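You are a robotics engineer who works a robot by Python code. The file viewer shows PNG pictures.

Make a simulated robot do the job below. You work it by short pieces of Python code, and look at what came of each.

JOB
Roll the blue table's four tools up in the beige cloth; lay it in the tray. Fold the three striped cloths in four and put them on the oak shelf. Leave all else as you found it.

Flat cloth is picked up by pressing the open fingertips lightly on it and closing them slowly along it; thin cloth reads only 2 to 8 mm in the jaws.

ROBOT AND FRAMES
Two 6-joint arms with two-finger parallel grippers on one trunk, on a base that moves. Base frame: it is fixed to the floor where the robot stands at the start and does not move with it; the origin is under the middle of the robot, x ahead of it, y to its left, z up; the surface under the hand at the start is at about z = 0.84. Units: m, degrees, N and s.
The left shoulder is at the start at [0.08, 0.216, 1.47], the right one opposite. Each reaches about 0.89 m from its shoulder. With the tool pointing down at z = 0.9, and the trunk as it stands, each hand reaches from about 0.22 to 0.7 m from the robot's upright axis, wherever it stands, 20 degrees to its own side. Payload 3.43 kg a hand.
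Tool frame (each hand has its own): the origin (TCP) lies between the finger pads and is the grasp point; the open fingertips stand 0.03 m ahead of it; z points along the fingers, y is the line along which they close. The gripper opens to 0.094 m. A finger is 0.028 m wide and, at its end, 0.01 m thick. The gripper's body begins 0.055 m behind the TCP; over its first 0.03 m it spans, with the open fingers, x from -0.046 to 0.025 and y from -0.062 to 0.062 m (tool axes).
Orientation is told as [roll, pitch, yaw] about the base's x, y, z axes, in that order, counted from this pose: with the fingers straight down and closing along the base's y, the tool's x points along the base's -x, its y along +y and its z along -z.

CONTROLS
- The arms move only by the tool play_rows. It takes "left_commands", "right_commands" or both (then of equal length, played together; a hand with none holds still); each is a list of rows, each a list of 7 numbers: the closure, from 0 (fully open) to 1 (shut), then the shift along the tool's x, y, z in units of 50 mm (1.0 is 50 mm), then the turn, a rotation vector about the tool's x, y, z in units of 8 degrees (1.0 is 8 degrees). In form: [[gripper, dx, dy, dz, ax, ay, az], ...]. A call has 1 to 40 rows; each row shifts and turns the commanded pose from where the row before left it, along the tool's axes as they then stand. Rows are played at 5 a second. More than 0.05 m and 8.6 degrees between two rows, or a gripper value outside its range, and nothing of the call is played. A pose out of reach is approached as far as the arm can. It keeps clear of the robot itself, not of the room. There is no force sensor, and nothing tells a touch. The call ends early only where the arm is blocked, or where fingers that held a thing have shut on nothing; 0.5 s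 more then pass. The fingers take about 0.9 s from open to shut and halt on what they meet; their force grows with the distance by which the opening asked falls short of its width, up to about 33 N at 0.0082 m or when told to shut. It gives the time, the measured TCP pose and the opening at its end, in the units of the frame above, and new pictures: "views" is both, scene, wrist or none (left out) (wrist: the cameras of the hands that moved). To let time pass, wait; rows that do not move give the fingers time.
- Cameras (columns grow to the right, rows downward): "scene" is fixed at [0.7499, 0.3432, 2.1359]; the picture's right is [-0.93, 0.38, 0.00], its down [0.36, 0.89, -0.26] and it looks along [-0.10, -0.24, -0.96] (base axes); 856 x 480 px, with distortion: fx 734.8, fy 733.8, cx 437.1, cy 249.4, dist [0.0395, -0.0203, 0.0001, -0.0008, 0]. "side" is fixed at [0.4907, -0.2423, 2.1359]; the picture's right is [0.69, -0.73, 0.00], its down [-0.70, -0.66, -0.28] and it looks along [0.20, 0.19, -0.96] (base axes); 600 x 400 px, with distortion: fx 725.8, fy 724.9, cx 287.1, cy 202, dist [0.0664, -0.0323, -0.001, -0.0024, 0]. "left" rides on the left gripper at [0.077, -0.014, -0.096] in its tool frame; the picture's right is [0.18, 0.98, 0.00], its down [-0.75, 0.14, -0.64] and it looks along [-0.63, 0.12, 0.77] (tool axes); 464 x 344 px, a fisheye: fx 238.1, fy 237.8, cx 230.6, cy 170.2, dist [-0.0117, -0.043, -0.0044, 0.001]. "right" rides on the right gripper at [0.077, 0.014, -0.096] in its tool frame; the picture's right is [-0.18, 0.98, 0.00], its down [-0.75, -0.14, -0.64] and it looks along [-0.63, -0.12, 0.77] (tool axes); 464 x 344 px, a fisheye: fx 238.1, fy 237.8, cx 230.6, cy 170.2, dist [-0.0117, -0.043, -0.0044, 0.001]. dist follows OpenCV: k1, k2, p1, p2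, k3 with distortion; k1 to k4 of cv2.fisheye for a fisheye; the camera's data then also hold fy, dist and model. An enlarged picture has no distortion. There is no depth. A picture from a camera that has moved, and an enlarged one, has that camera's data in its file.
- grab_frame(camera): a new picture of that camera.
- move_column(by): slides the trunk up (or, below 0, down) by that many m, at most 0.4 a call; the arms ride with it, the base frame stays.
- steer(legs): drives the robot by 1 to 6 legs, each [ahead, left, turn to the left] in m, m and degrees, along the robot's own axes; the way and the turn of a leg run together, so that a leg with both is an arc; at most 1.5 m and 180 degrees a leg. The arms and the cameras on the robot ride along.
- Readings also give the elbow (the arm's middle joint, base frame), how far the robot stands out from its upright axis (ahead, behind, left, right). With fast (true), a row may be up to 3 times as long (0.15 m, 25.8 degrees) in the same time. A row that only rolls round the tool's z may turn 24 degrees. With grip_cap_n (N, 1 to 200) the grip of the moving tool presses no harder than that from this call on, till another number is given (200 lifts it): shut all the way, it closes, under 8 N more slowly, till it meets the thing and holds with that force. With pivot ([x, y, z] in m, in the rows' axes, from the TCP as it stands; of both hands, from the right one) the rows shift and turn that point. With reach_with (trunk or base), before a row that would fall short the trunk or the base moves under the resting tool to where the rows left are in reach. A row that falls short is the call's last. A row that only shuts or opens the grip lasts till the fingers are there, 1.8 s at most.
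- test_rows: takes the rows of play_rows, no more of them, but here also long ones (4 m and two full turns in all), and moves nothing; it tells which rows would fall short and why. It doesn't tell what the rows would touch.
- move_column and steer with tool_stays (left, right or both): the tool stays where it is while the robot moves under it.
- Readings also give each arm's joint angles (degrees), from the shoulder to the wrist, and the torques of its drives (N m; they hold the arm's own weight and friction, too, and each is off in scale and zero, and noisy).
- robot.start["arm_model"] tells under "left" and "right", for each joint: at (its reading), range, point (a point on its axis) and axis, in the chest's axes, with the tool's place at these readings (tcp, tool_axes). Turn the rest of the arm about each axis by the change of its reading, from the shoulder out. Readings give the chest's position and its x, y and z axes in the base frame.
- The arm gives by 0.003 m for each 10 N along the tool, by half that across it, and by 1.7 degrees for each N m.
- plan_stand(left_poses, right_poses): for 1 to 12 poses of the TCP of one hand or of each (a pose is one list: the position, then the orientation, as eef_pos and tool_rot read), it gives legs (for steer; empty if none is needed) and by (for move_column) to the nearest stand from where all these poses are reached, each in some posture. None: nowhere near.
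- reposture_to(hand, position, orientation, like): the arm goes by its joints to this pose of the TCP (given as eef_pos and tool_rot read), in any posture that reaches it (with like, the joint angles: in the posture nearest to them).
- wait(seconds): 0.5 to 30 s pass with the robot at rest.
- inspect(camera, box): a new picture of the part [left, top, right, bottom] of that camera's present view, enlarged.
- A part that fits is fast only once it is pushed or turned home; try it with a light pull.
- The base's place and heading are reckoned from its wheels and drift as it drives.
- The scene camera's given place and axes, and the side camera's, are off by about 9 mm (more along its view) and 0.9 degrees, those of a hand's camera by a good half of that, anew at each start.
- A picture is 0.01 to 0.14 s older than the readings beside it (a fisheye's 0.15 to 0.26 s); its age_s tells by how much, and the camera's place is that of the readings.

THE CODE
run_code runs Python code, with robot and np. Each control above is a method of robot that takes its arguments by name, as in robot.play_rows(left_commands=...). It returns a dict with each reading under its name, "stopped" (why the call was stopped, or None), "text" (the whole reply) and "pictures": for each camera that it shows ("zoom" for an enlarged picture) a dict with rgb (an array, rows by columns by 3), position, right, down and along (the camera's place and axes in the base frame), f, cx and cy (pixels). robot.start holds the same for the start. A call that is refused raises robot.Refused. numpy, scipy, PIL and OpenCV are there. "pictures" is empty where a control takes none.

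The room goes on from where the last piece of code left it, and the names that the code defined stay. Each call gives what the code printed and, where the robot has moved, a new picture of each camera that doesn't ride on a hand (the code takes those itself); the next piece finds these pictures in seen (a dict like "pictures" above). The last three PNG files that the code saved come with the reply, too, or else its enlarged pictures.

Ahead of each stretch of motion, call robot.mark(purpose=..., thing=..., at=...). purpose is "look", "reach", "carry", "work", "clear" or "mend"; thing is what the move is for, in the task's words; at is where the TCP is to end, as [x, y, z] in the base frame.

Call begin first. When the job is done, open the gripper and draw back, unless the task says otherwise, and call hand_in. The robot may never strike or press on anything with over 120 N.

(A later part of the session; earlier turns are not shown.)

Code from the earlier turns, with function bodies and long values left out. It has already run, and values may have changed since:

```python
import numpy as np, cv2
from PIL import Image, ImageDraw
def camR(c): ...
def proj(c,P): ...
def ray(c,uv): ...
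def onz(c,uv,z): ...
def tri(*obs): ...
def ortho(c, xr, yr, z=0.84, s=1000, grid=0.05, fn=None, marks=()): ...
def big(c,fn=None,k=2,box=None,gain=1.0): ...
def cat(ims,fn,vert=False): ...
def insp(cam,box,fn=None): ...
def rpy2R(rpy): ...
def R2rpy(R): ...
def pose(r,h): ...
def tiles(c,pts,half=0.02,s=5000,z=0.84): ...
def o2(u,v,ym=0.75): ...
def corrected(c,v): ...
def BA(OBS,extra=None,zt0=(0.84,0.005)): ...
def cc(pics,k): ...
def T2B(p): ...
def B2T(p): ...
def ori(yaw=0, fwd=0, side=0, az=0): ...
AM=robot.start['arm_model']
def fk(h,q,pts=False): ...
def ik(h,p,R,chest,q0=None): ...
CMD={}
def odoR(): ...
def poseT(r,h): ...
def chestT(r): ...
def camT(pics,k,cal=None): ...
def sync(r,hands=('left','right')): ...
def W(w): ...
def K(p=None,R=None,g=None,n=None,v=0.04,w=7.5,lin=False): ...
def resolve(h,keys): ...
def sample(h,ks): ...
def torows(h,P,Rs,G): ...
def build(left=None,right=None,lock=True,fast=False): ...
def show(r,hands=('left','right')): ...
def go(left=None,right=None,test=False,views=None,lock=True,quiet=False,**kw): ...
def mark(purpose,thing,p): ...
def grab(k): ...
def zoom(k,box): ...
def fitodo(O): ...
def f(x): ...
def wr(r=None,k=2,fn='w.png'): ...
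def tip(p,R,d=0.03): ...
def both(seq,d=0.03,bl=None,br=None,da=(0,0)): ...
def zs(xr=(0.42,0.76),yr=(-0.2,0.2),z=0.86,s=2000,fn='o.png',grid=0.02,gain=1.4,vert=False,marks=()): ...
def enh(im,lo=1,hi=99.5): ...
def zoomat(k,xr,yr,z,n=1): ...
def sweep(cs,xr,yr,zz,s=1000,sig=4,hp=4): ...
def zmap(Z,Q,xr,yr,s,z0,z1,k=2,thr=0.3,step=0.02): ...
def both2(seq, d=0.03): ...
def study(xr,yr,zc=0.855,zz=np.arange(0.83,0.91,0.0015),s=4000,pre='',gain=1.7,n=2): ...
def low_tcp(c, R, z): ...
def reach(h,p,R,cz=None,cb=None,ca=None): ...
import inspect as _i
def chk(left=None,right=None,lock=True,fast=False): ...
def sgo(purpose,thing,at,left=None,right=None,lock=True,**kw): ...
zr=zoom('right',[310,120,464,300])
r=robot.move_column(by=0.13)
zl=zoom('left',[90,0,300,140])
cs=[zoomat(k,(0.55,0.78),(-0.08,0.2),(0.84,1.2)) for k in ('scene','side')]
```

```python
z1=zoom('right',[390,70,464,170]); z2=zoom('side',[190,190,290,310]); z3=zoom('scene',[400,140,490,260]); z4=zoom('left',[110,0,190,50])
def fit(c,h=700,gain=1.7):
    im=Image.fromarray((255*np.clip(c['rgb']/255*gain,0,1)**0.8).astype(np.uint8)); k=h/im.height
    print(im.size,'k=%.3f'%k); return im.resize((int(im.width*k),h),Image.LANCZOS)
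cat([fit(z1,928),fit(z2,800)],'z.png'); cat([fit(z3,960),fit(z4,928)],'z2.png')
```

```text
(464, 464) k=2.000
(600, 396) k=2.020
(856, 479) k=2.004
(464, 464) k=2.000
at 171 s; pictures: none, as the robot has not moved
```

View /workdir/runs/start0/z.png

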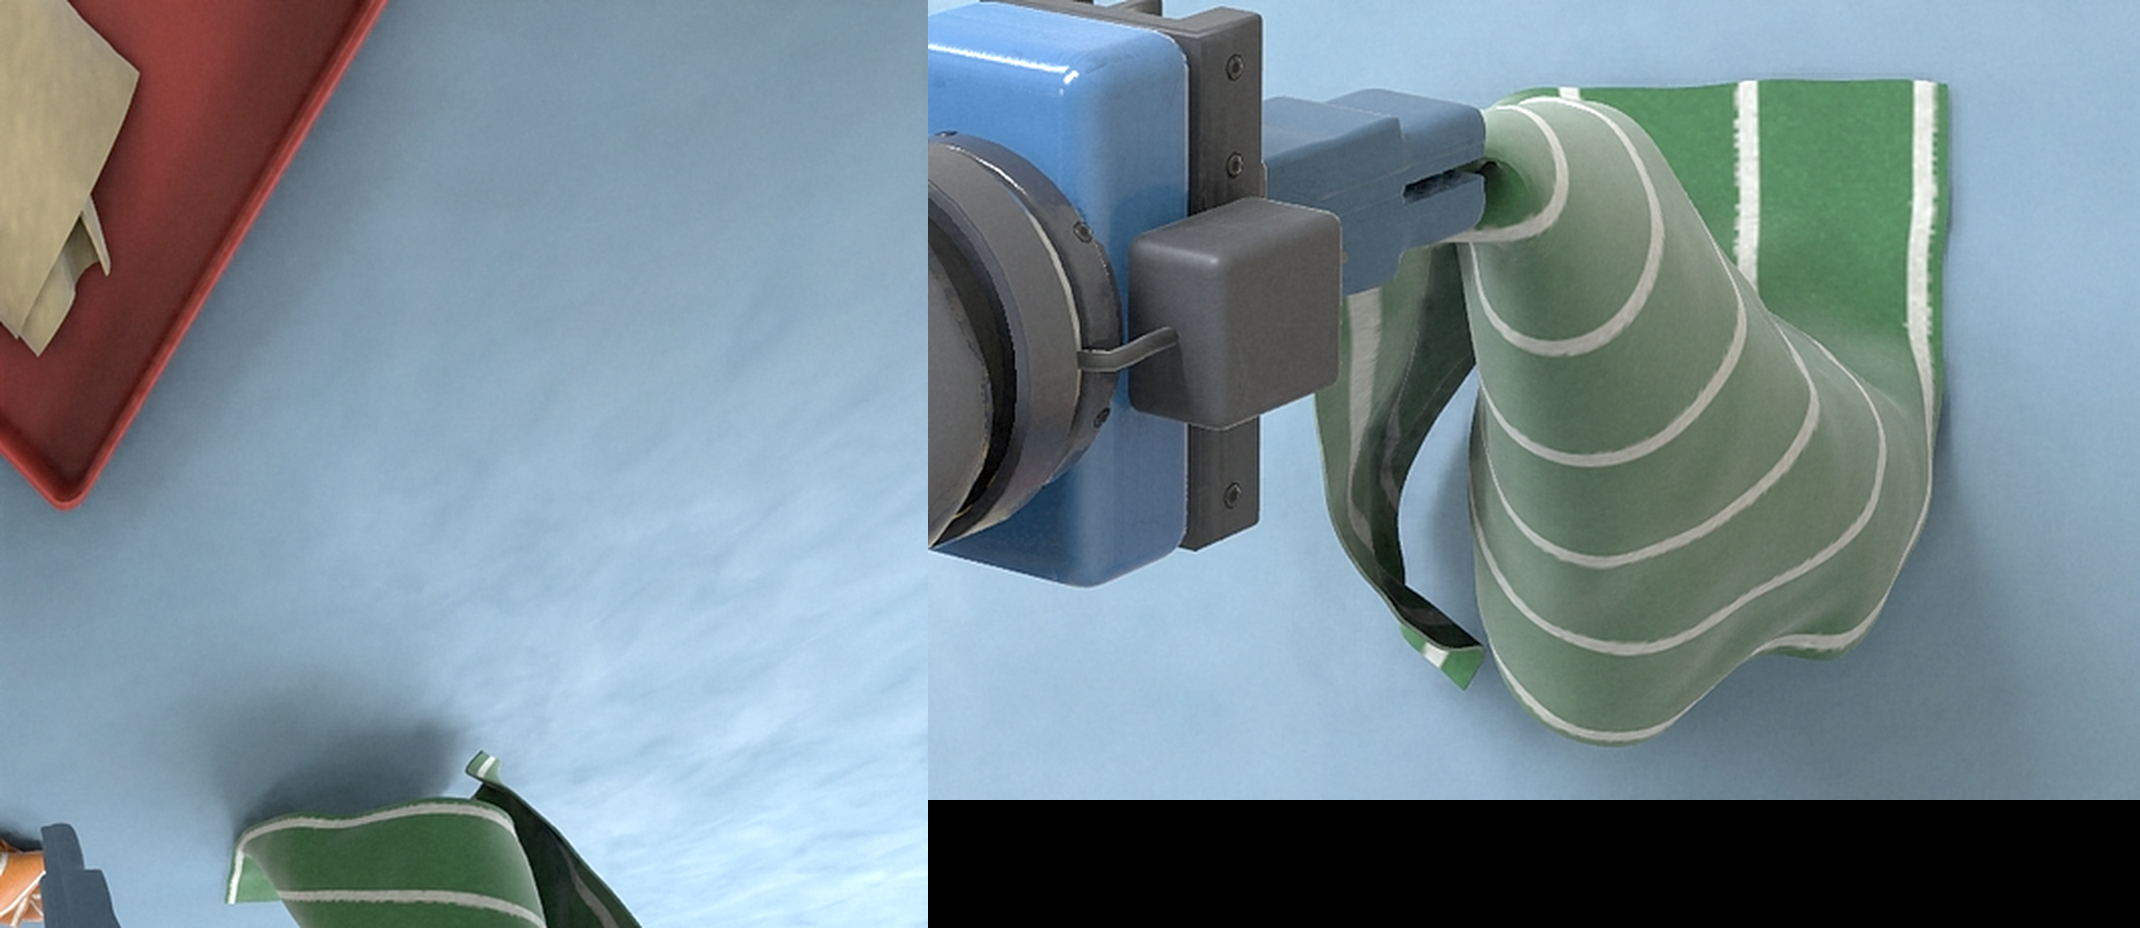

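View /workdir/runs/start0/z2.png

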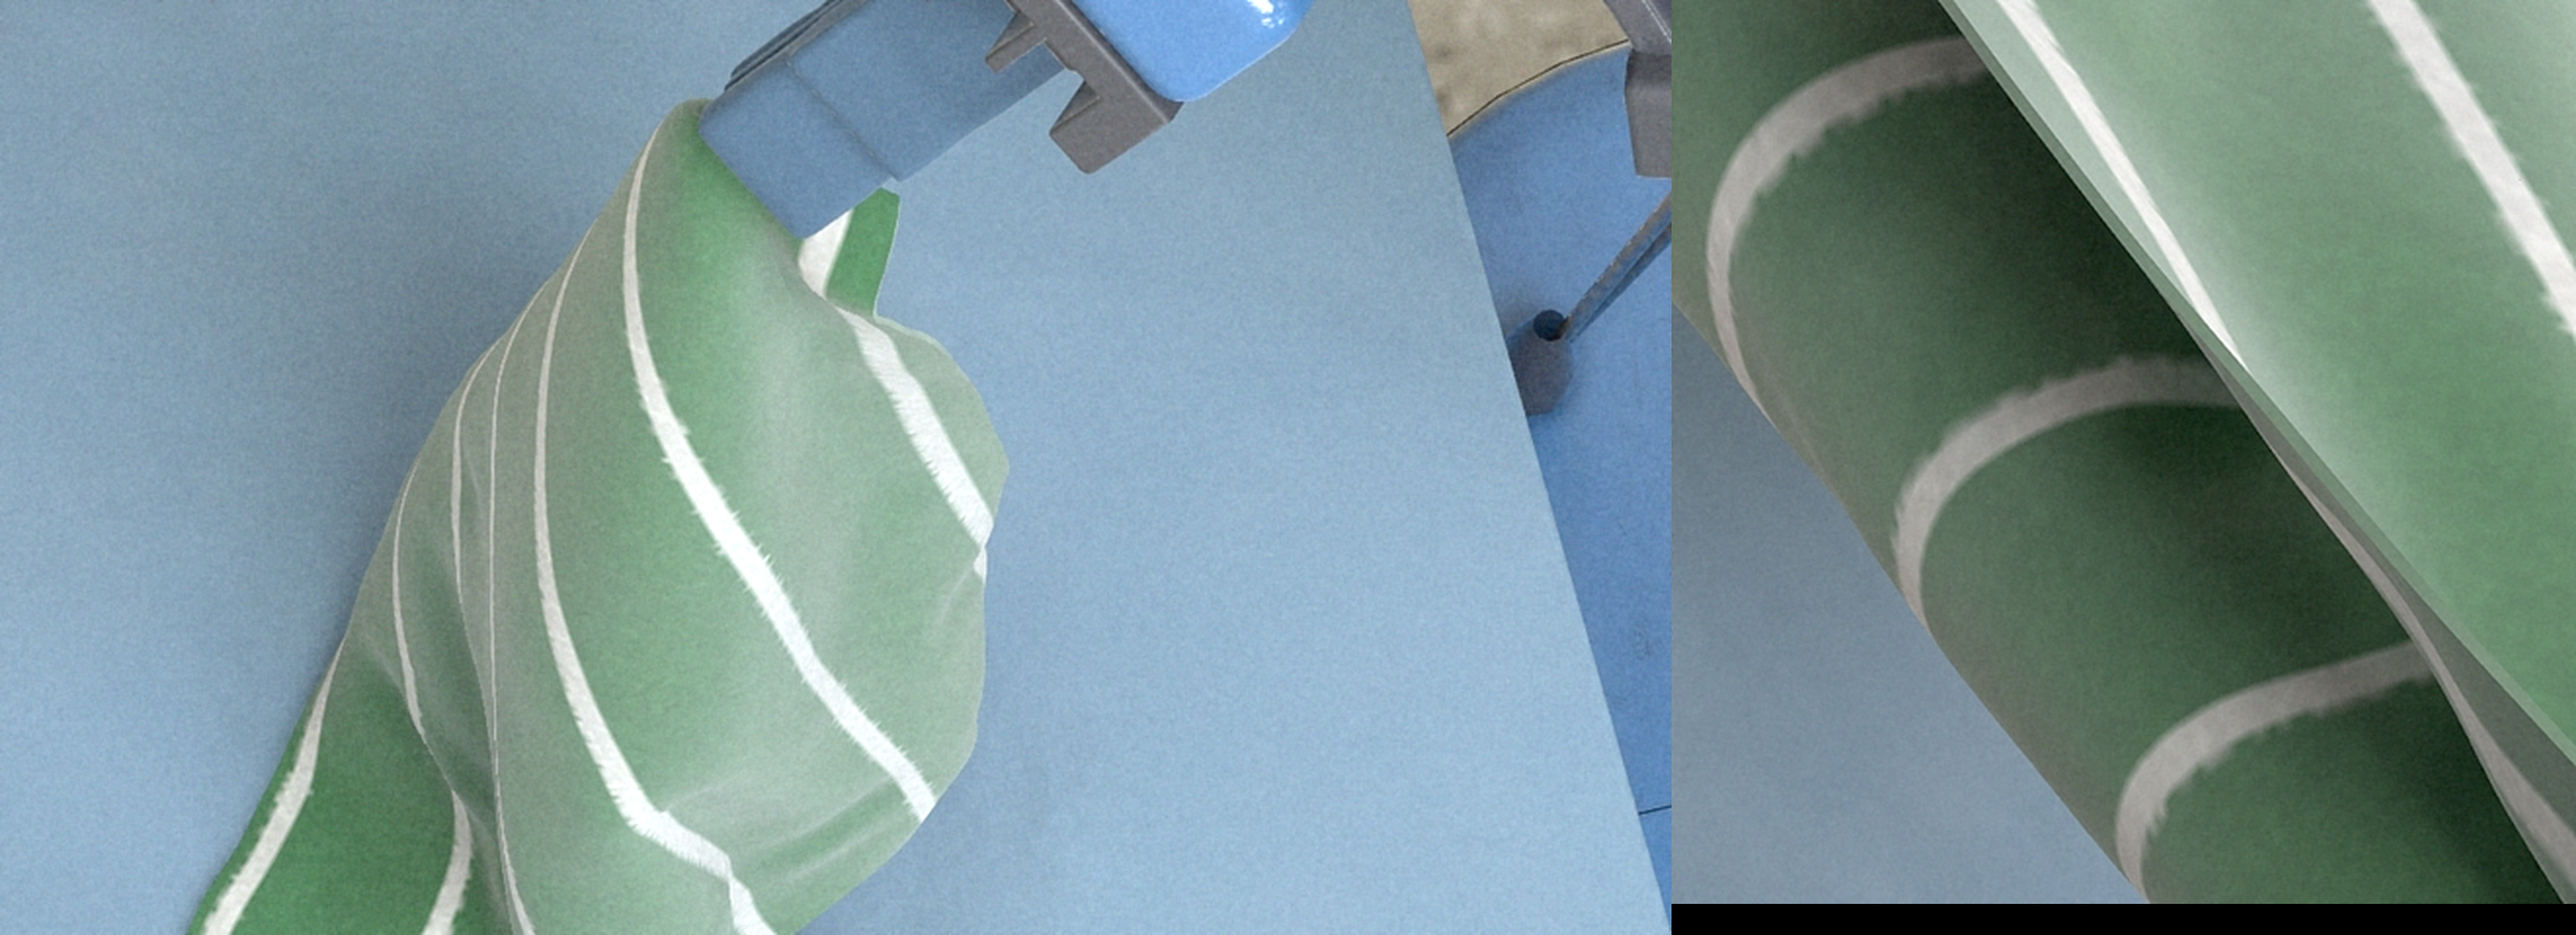

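```python
def T2(a,b,ka=2.0,kb=2.02,off=928):
    return tri((z1,(np.array(a)+.5)/ka-.5),(z2,(np.array([b[0]-off,b[1]])+.5)/kb-.5))
print('tip',T2((482,750),(1466,688)))
print('bend',T2((466,771),(1483,652)))
print('other',T2((499,763),(1410,645)))
print('C',T2((226,904),(1948,84)))
```

```text
tip (array([0.5609, 0.0504, 0.8679]), array([0.0003, 0.0003]))
bend (array([0.5707, 0.0543, 0.8739]), array([0.0005, 0.0005]))
other (array([0.5571, 0.0689, 0.8665]), array([0.0008, 0.0008]))
C (array([0.7681, 0.1087, 0.8378]), array([0.001, 0.001]))
at 171 s; pictures: none, as the robot has not moved
```

```python
RL=CMD['left'][1]; RL2=ori(-60,45)
L=[K(tip((0.66,0.115,1.16),RL),RL,n=4),K(tip((0.77,0.195,1.06),RL2),RL2,n=7)]
Rr=[K((0.63,-0.17,1.04),ori(42,12),n=4),K((0.585,-0.10,0.97),ori(37,5),W(0.03),n=7)]
r=sgo('work','green striped cloth',L[-1]['p'],left=L,right=Rr)
wr()
zs((0.48,0.88),(-0.10,0.30),z=0.843,s=2400,fn='o2.png')
```

```text
rows 11 t=173.5 stopped=None chest=[ 0.127 -0.001  1.48 ]
 left p=[0.7494 0.1945 1.0825] err_mm=[ 0.6 -0.5  1.3] ang=0.3 w=0.0022 q=[-3, 9, 0, 106, -2, -69, -57] tq=[-0.78, 14.17, 0.23, 7.36, -0.18, 0.44, 0.01]
 right p=[ 0.5849 -0.0992  0.9712] err_mm=[-0.1  0.8  1.2] ang=0.3 w=0.0300 q=[-18, 4, 0, 102, -1, -101, -19] tq=[2.04, 10.39, 0.28, 7.16, 0.06, -0.15, -0.08]
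at 174 s; pictures: scene, side, w.png, o2.png
```

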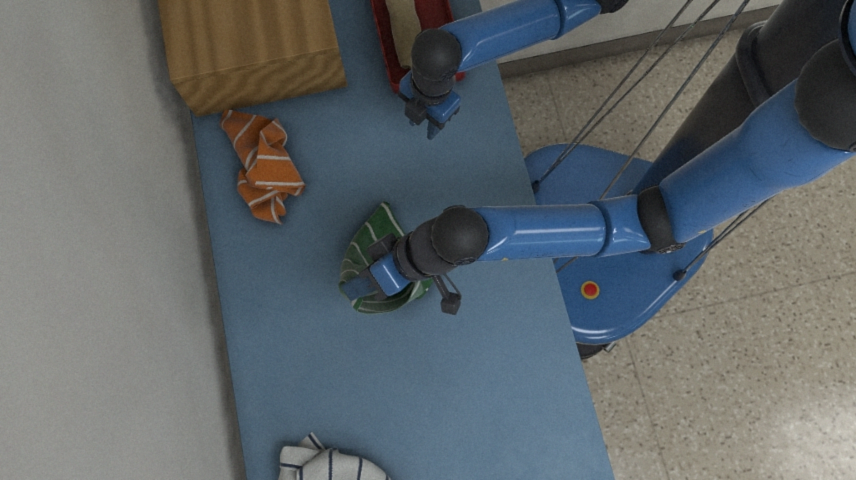

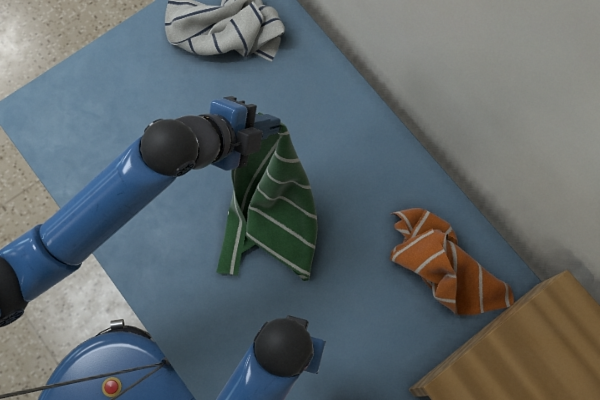

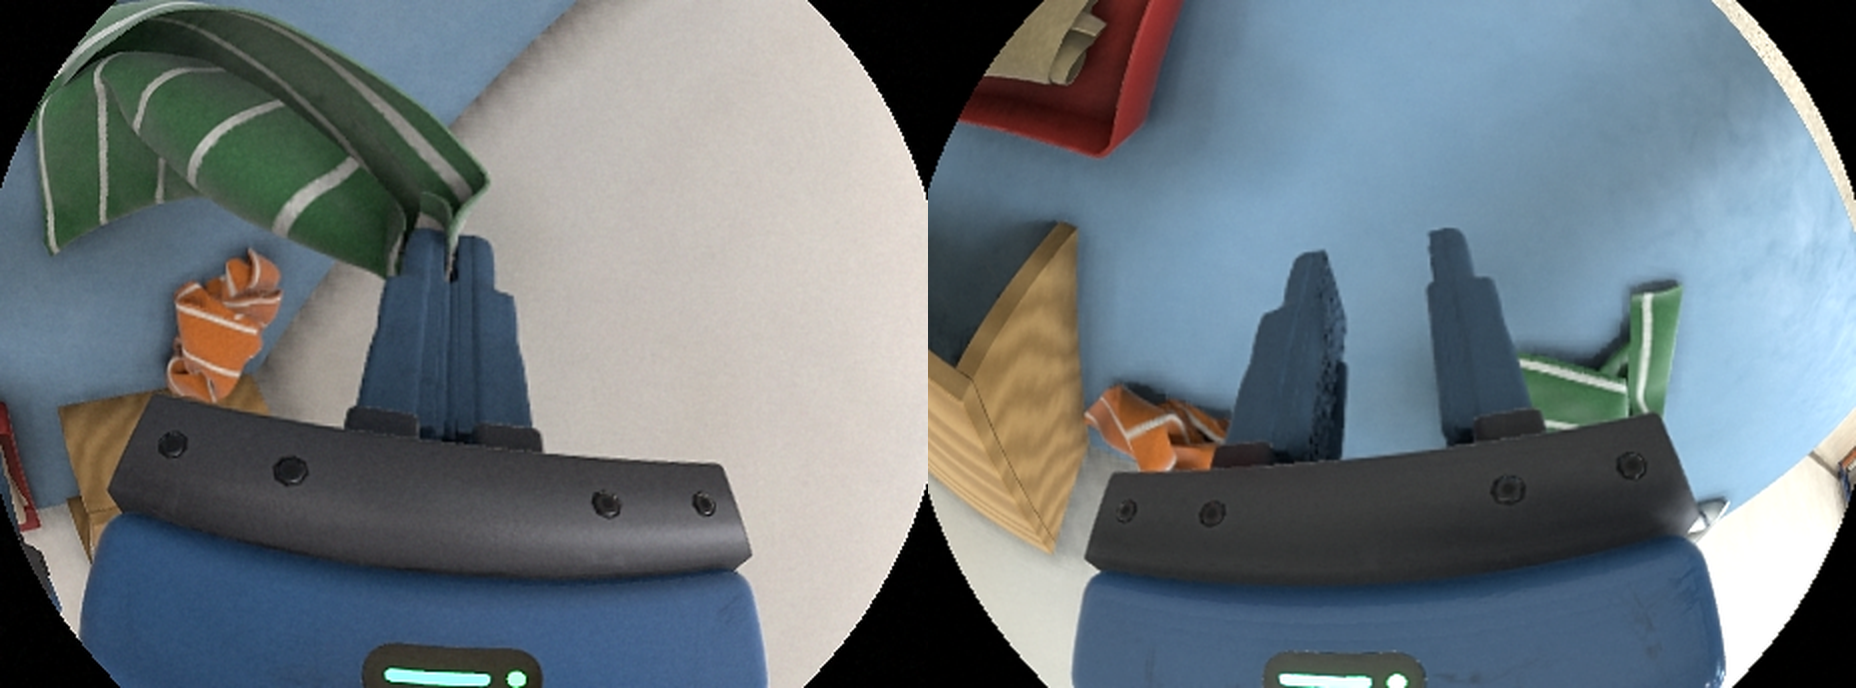

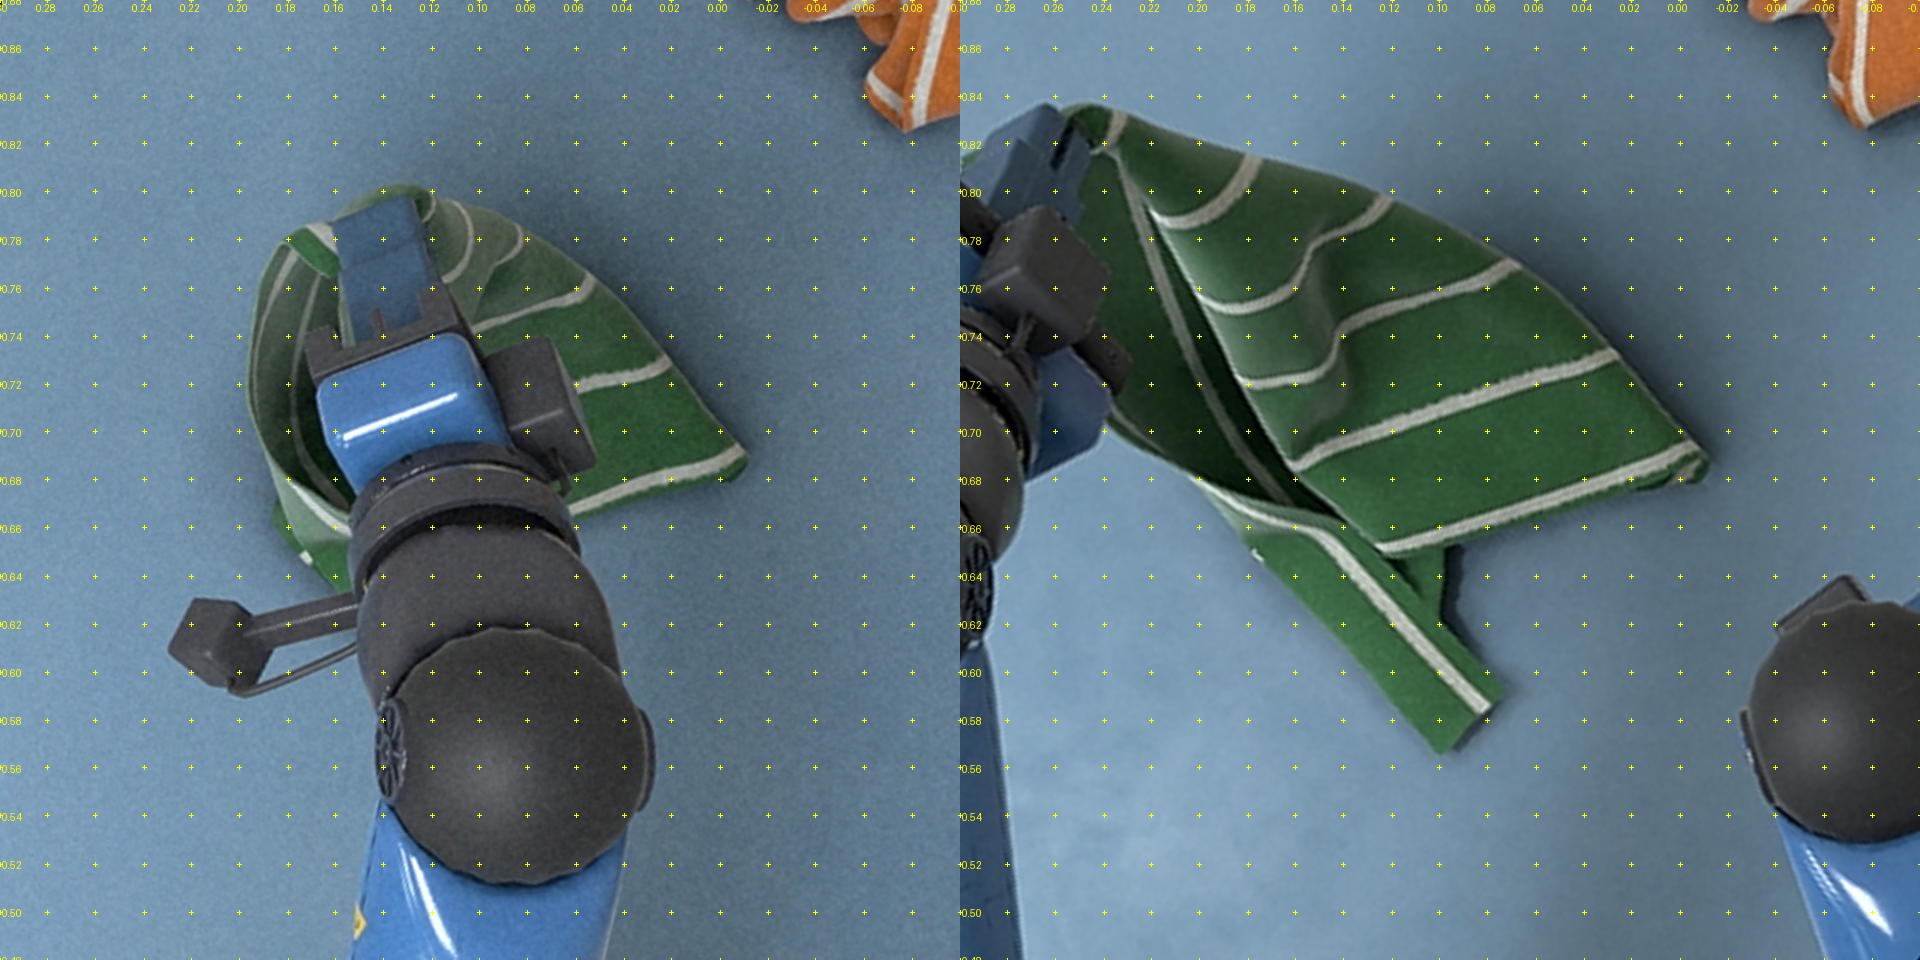

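```python
z1=zoom('right',[335,125,395,215]); z2=zoomat('side',(0.55,0.67),(0.05,0.16),0.845,n=2)
cat([fit(z1,928),fit(z2,700)],'z.png')
o=[ortho(c,(0.55,0.67),(0.05,0.17),z=0.846,s=7500,grid=0.01) for c in (z1,z2)]
cat(o,'z2.png')
```

```text
(464, 464) k=2.000
(600, 396) k=1.768
at 174 s; pictures: z.png, z2.png
```

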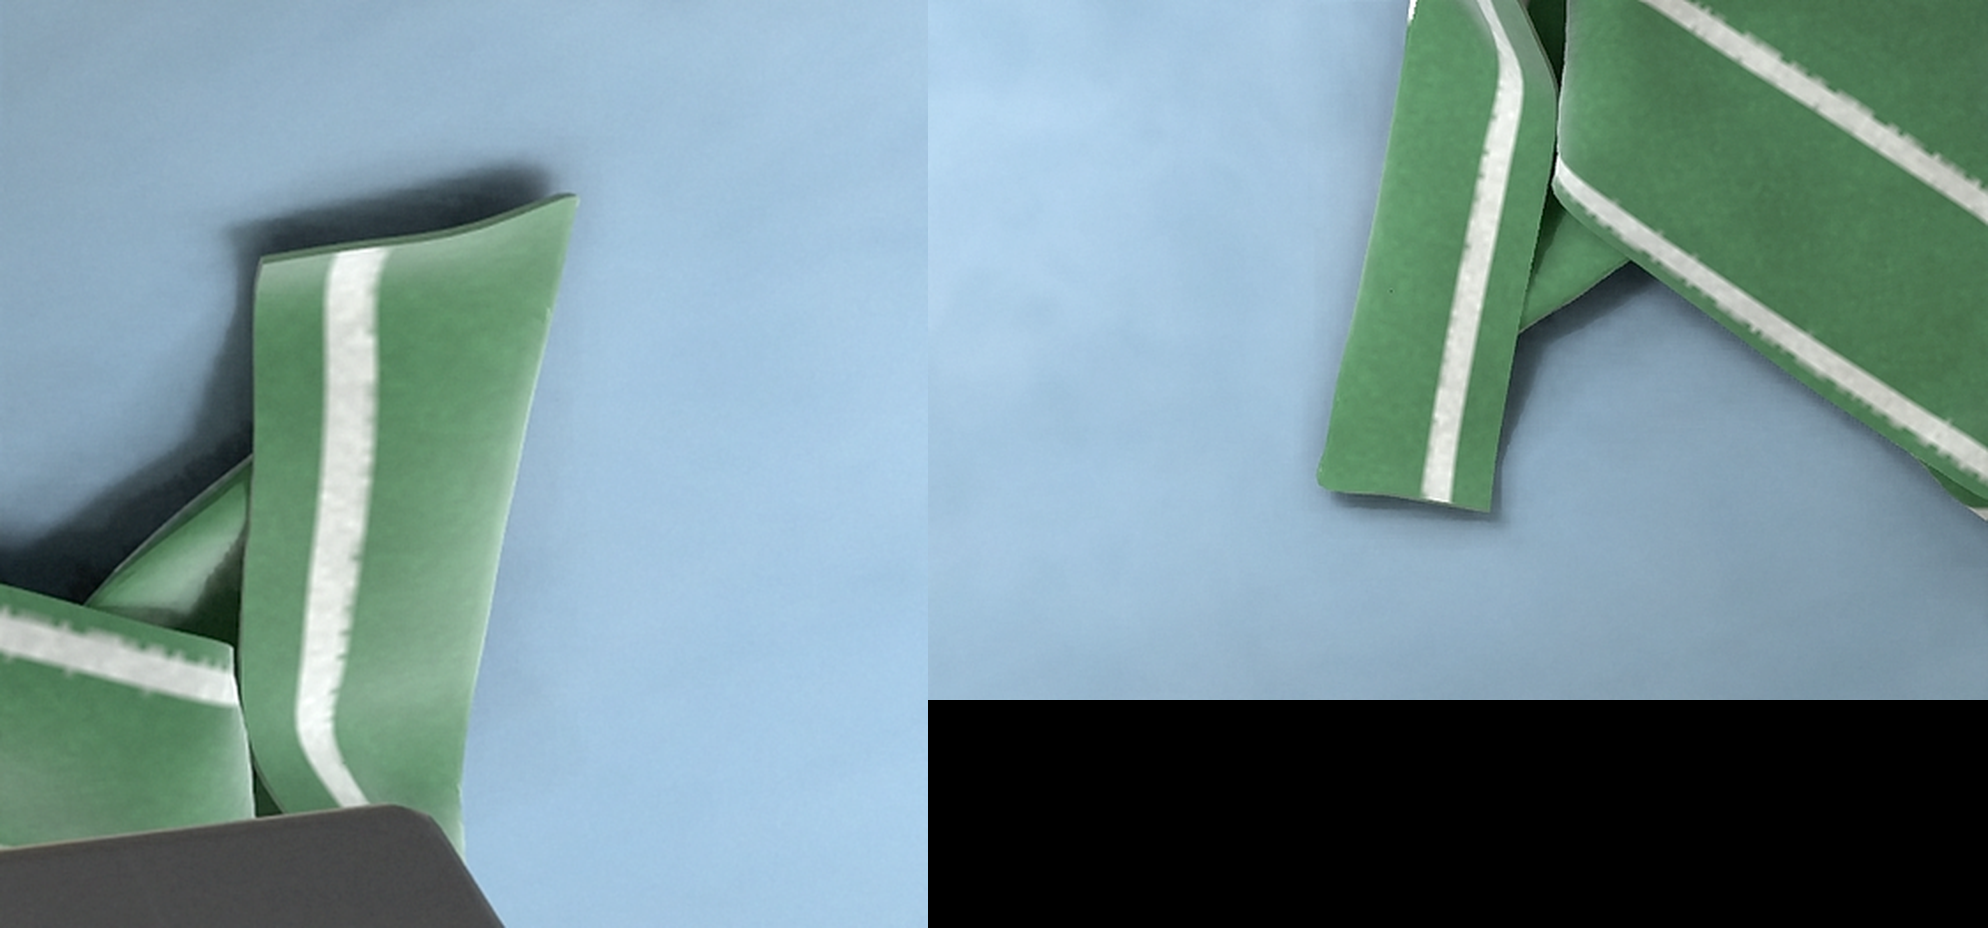

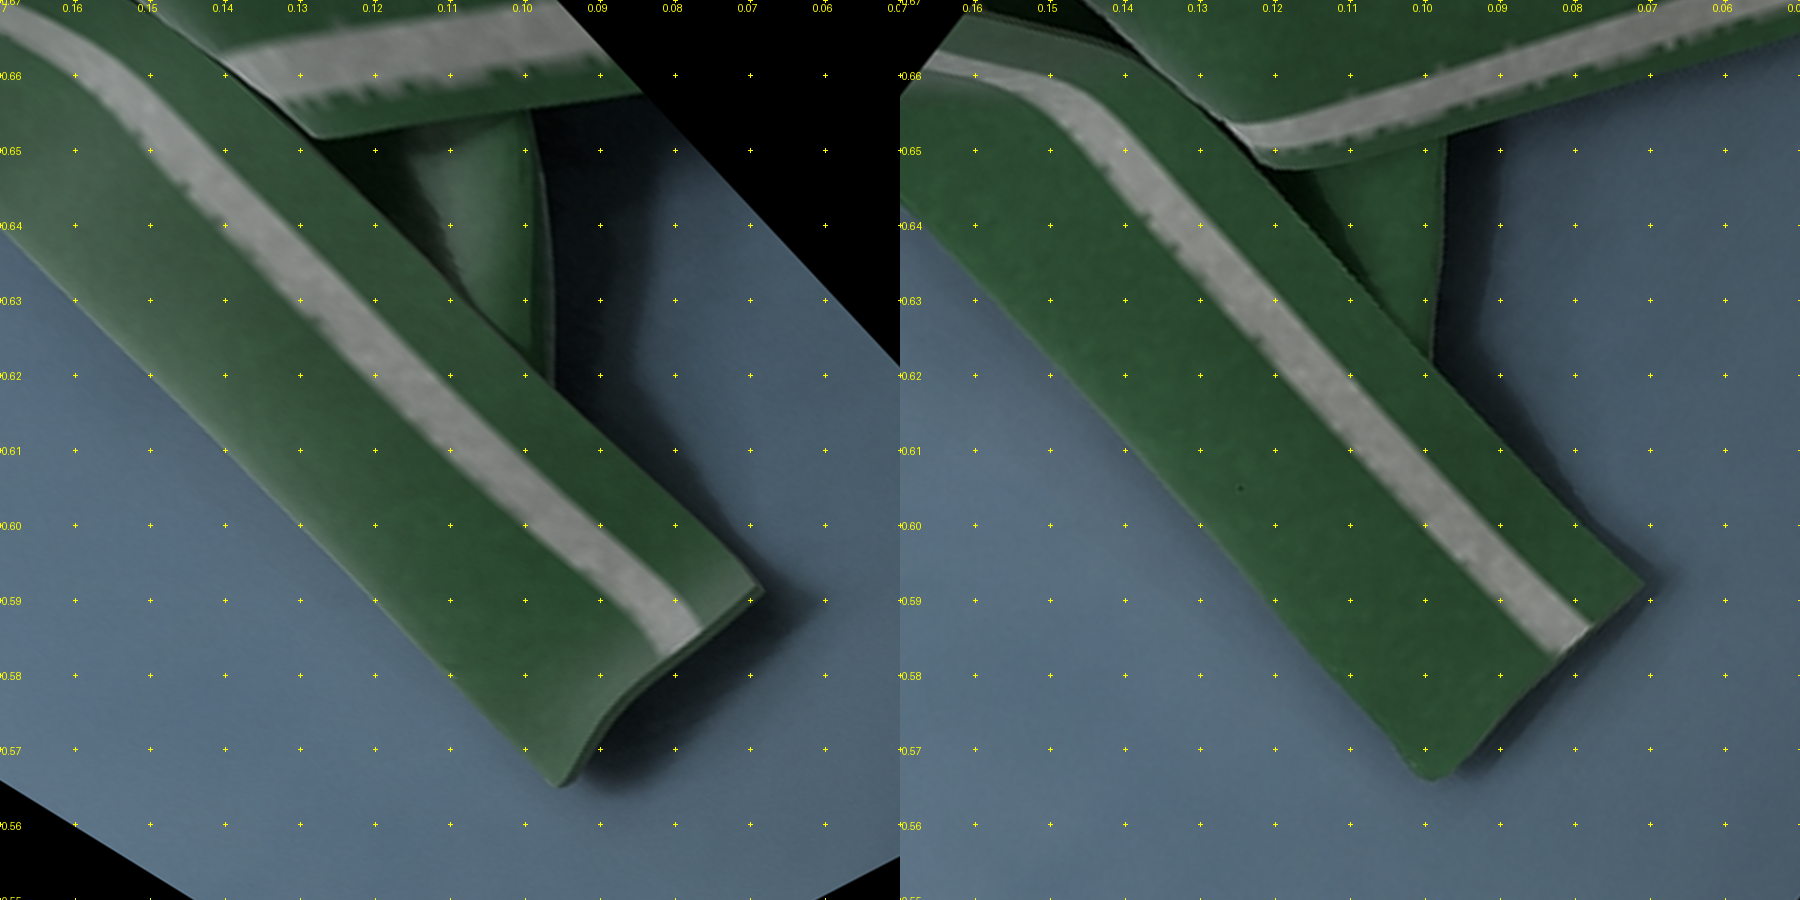

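```python
D=np.array([0.5925,0.071]); u=np.array([0.72,0.69]); n=np.array([-0.69,0.72])
c=D+0.007*u+0.015*n; Rp=ori(44,5,az=134)
def P(c,z,R): return tip((c[0],c[1],z),R)
keys=[K(P(c-0.012*np.array([0,1]),0.885,Rp),Rp,W(0.025),n=6),K(P(c,0.853,Rp),Rp,n=3),K(P(c,0.8412,Rp),Rp,n=3)]
r=sgo('reach','green striped cloth',keys[-1]['p'],right=keys)
z1=zoom('right',[170,70,300,170]); fit(z1,928).save('z.png')
```

```text
rows 12 t=176.8 stopped=None chest=[ 0.127 -0.001  1.48 ]
 right p=[0.5901 0.0857 0.8732] err_mm=[1.1 1.  2.1] ang=0.3 w=0.0240 q=[-36, 24, 0, 56, 5, -82, -9] tq=[1.64, 15.59, 0.46, 6.6, 0.1, -0.16, -0.05]
(464, 464) k=2.000
at 177 s; pictures: scene, side, z.png
```

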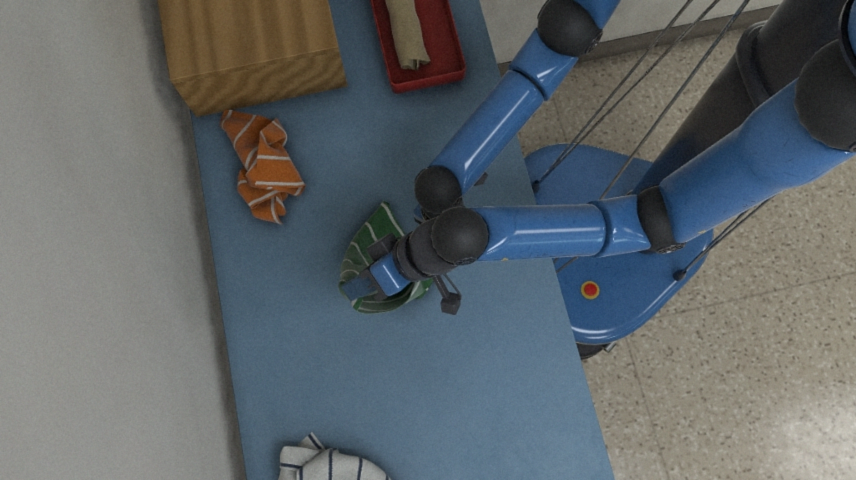

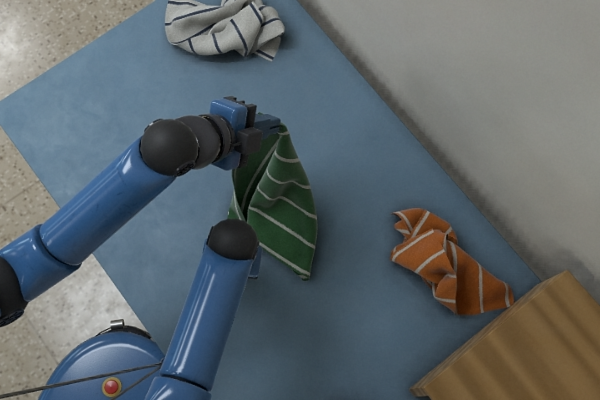

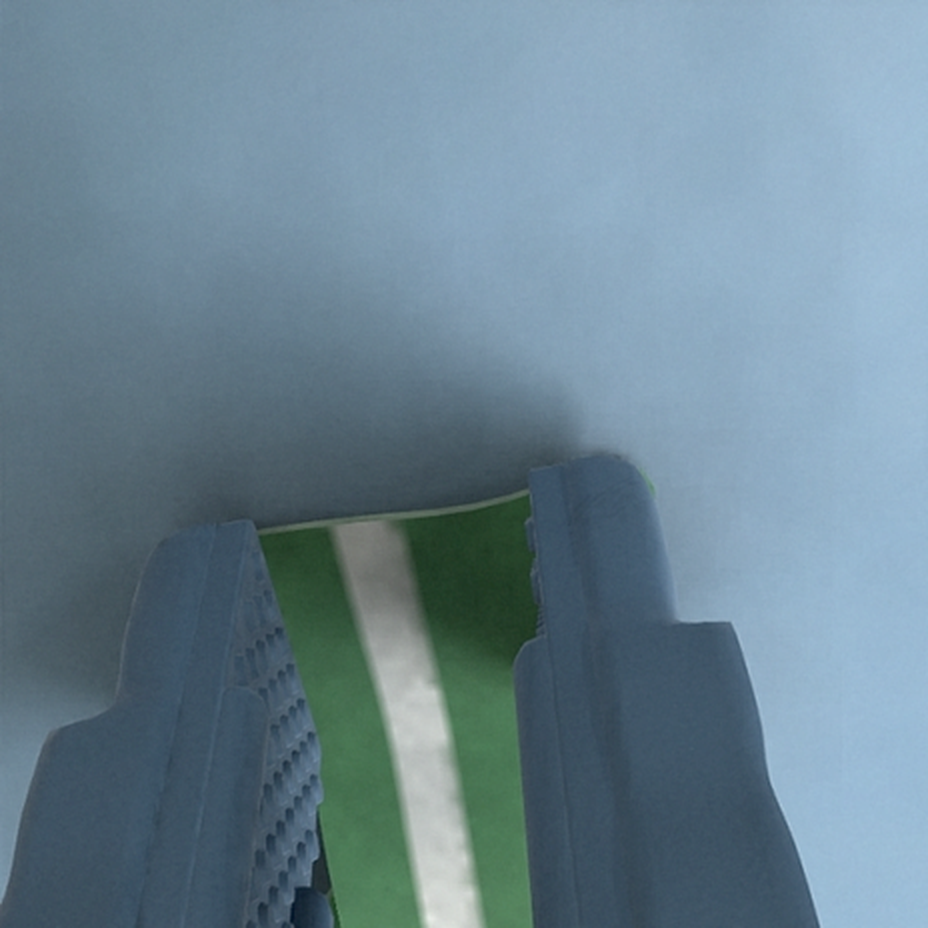

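```python
keys=[K(P(c+0.009*n,0.8405,Rp),Rp,1.0,n=6),K(n=2)]
mark('reach','green striped cloth',keys[0]['p']); r=go(right=keys)
keys=[K(P(c+0.009*n+np.array([0.003,-0.02]),0.875,Rp),Rp,n=3)]
mark('work','green striped cloth',keys[0]['p']); r=go(right=keys)
z1=zoom('right',[170,70,320,190]); fit(z1,928).save('z.png')
```

```text
rows 8 t=179.9 stopped=None chest=[ 0.127 -0.001  1.48 ]
 right p=[0.5835 0.0917 0.8722] err_mm=[0.7 0.4 1.8] ang=0.3 w=0.0000 q=[-37, 24, 0, 56, 5, -81, -8] tq=[1.39, 15.22, 0.28, 6.71, 0.13, -0.24, -0.01]
rows 3 t=181.1 stopped=None chest=[ 0.127 -0.001  1.48 ]
 right p=[0.5863 0.072  0.907 ] err_mm=[0.5 0.7 2.1] ang=0.3 w=0.0000 q=[-35, 21, 0, 68, 5, -90, -9] tq=[1.66, 14.99, 0.3, 6.85, 0.09, -0.3, -0.05]
(464, 464) k=2.000
at 181 s; pictures: scene, side, z.png
```

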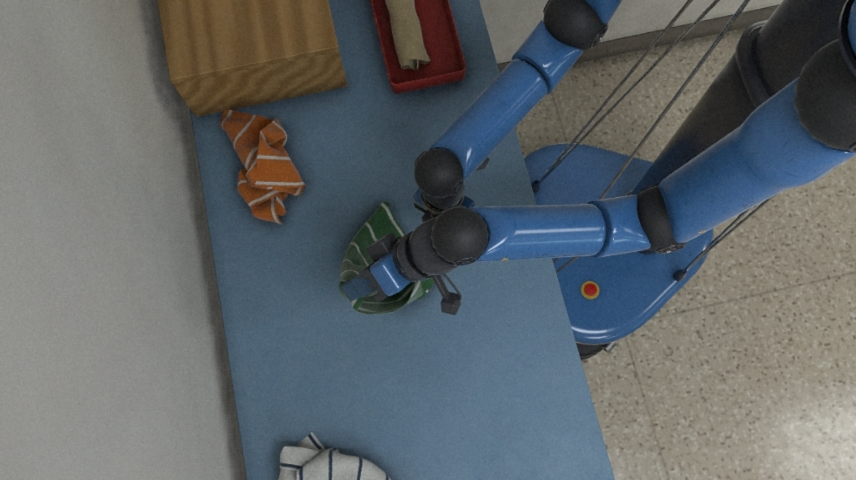

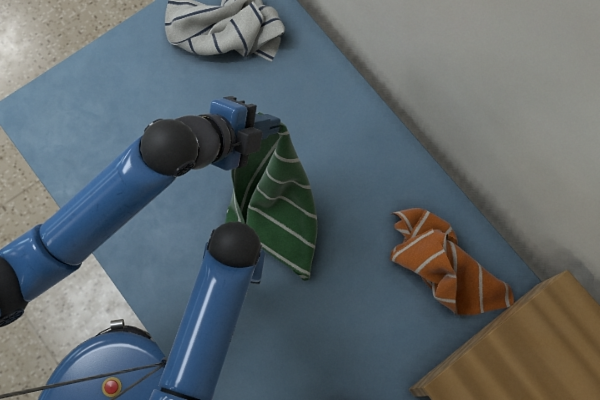

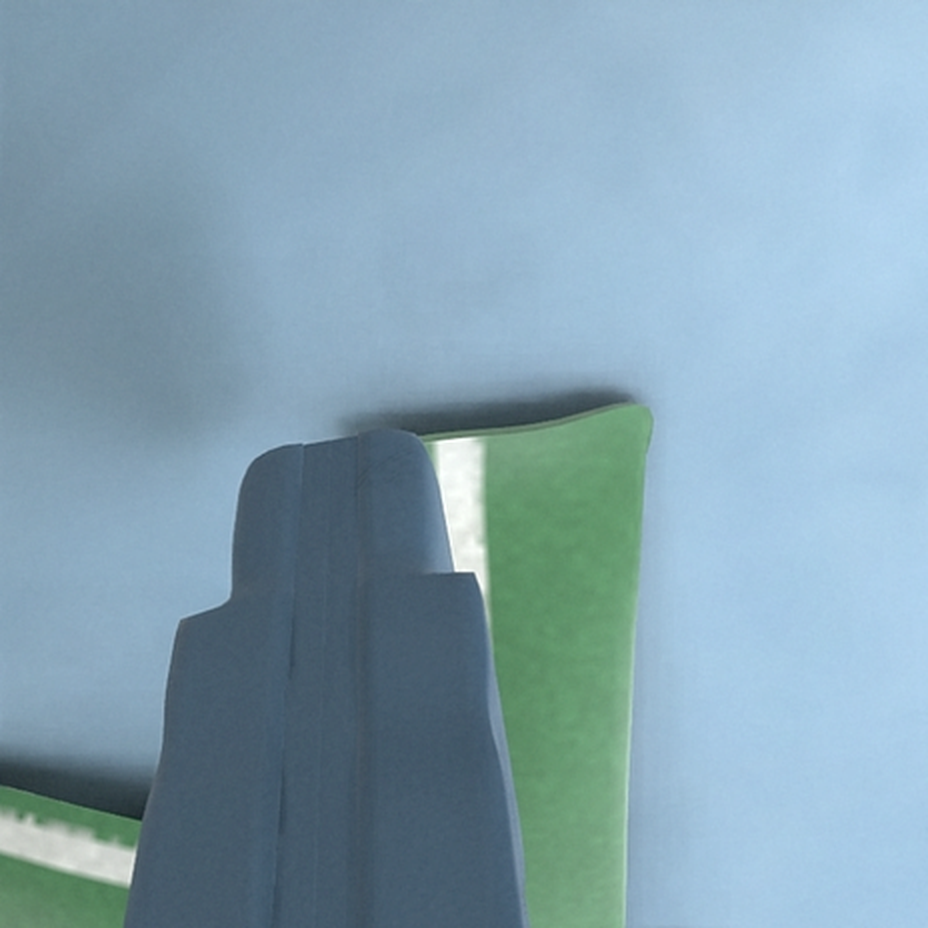

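```python
for nm,uv in (('fold',(648,408)),('stripe',(462,440)),('side',(628,900))):
    print(nm,np.round(onz(z1,np.array(uv)/2,0.843),4))
```

```text
fold [0.5621 0.1104 0.843 ]
stripe [0.5789 0.0914 0.843 ]
side [0.6377 0.1715 0.843 ]
at 181 s; pictures: none, as the robot has not moved
```

```python
D=np.array([0.5875,0.082]); u=np.array([0.75,0.66]); n=np.array([-0.66,0.75])
c=D+0.009*u+0.0165*n; Rp=ori(42,0)
keys=[K(P(c,0.858,Rp),Rp,W(0.029),n=4),K(P(c,0.8378,Rp),Rp,n=3)]
r=sgo('mend','green striped cloth',keys[-1]['p'],right=keys)
z1=zoom('right',[170,70,300,170]); a1=fit(z1,928)
keys=[K(P(c+0.004*n,0.8375,Rp),Rp,1.0,n=6),K(n=2)]
r=go(right=keys)
z1=zoom('right',[170,70,300,170]); cat([a1,fit(z1,928)],'z.png')
```

```text
rows 7 t=183.0 stopped=None chest=[ 0.126 -0.002  1.48 ]
 right p=[0.5844 0.1018 0.8724] err_mm=[1.1 1.5 4.6] ang=0.6 w=0.0288 q=[-40, 25, 0, 55, 0, -80, -2] tq=[1.03, 12.89, 0.4, 5.71, 0.1, -0.23, 0.02]
(464, 464) k=2.000
rows 8 t=189.9 stopped=None chest=[ 0.126 -0.002  1.48 ]
 right p=[0.5823 0.1053 0.8727] err_mm=[1.6 2.  5.2] ang=0.7 w=0.0000 q=[-40, 25, 0, 55, 0, -80, -1] tq=[1.48, 12.33, 0.27, 4.93, 0.0, -0.2, -0.02]
(464, 464) k=2.000
at 190 s; pictures: scene, side, z.png
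```

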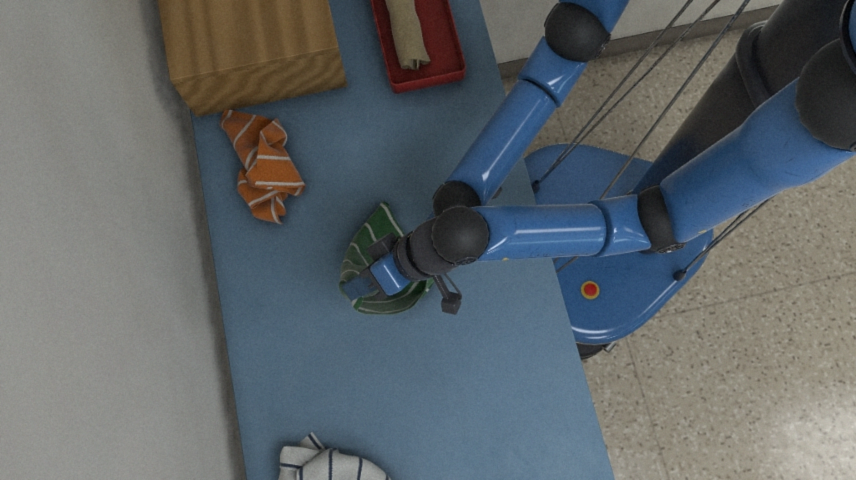

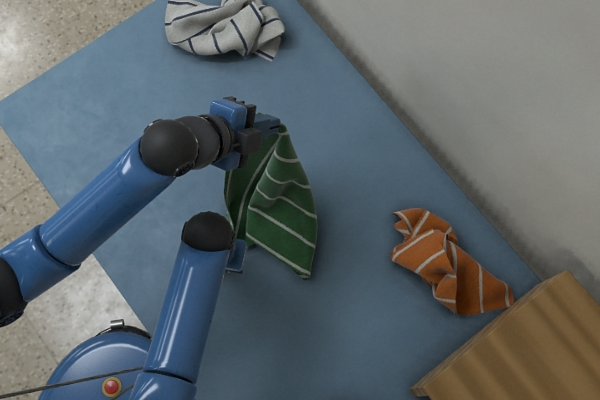

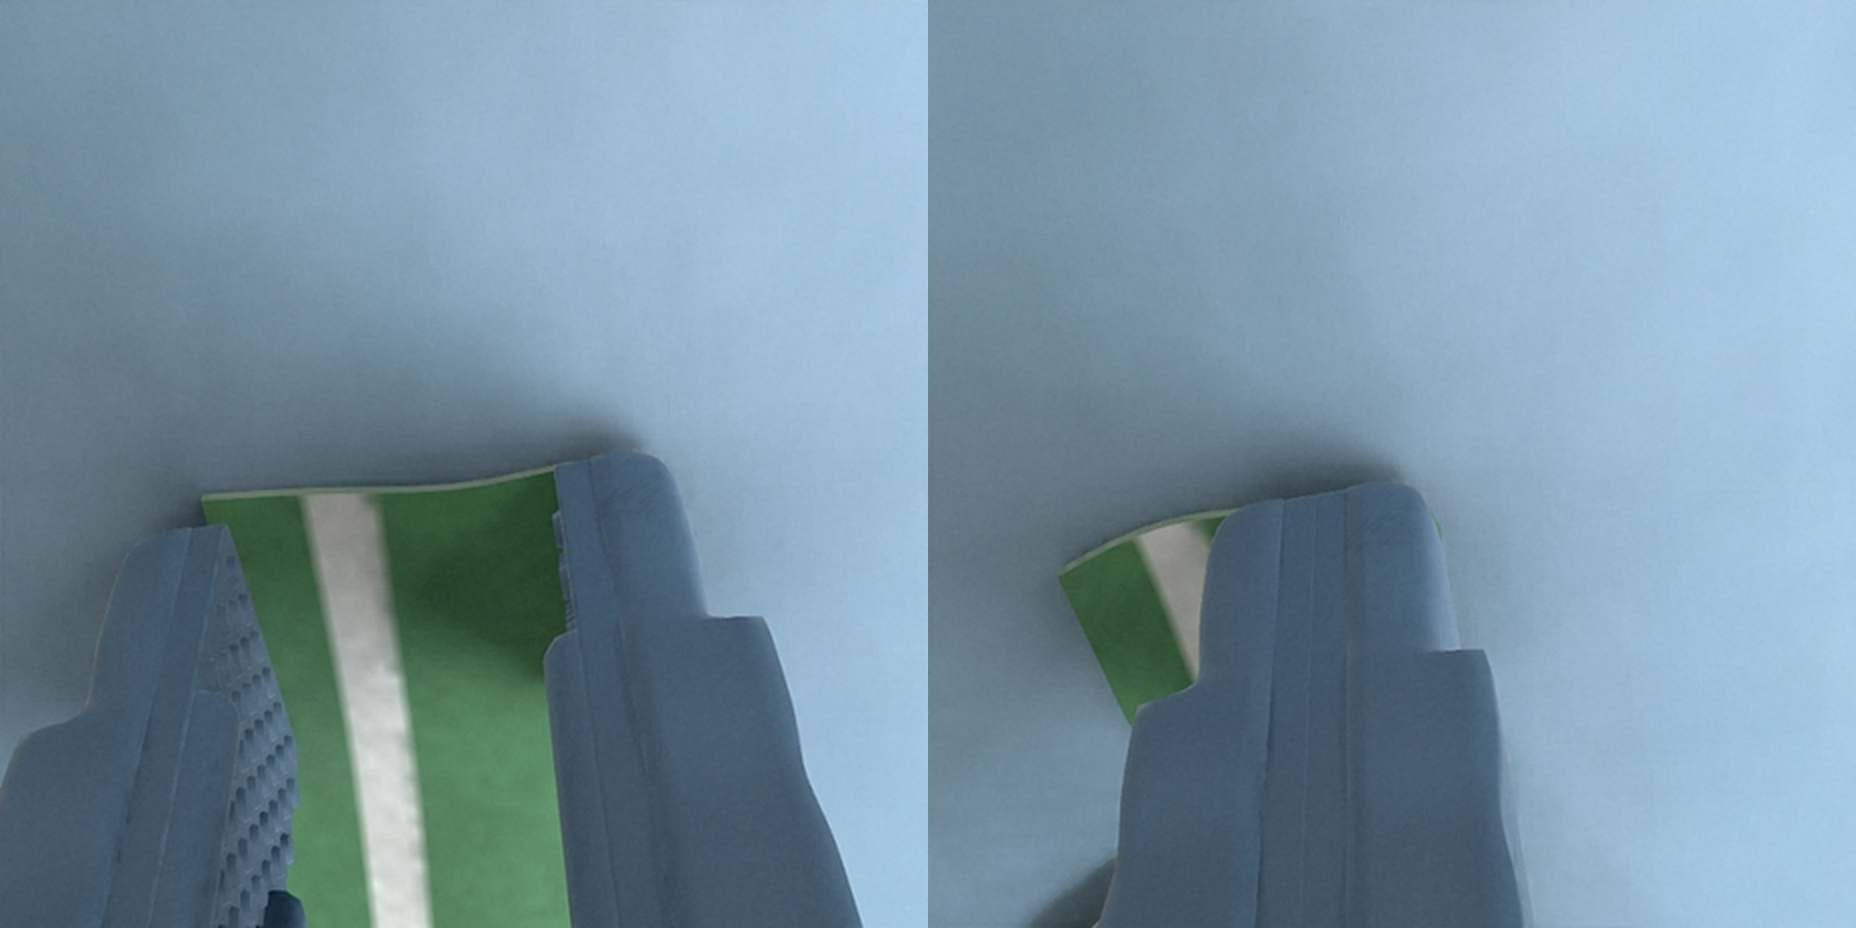

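```python
Rp=ori(42,5,az=132)
keys=[K(P(c+0.002*n,0.85,Rp),Rp,n=2),K(P(c-0.002*n,0.858,Rp),Rp,W(0.035),n=3),K(n=1)]
r=sgo('mend','green striped cloth',keys[1]['p'],right=keys)
z1=zoom('right',[170,70,300,170]); a1=fit(z1,900)
cat([a1,ortho(z1,(0.55,0.64),(0.06,0.15),z=0.843,s=10000,grid=0.01)],'z.png')
```

```text
rows 6 t=191.4 stopped=None chest=[ 0.126 -0.001  1.48 ]
 right p=[0.5874 0.0977 0.8897] err_mm=[1.  0.8 1.8] ang=0.3 w=0.0344 q=[-37, 24, 0, 59, 5, -84, -5] tq=[1.48, 15.85, 0.29, 6.93, 0.11, -0.28, -0.05]
(464, 464) k=1.940
at 191 s; pictures: scene, side, z.png
```

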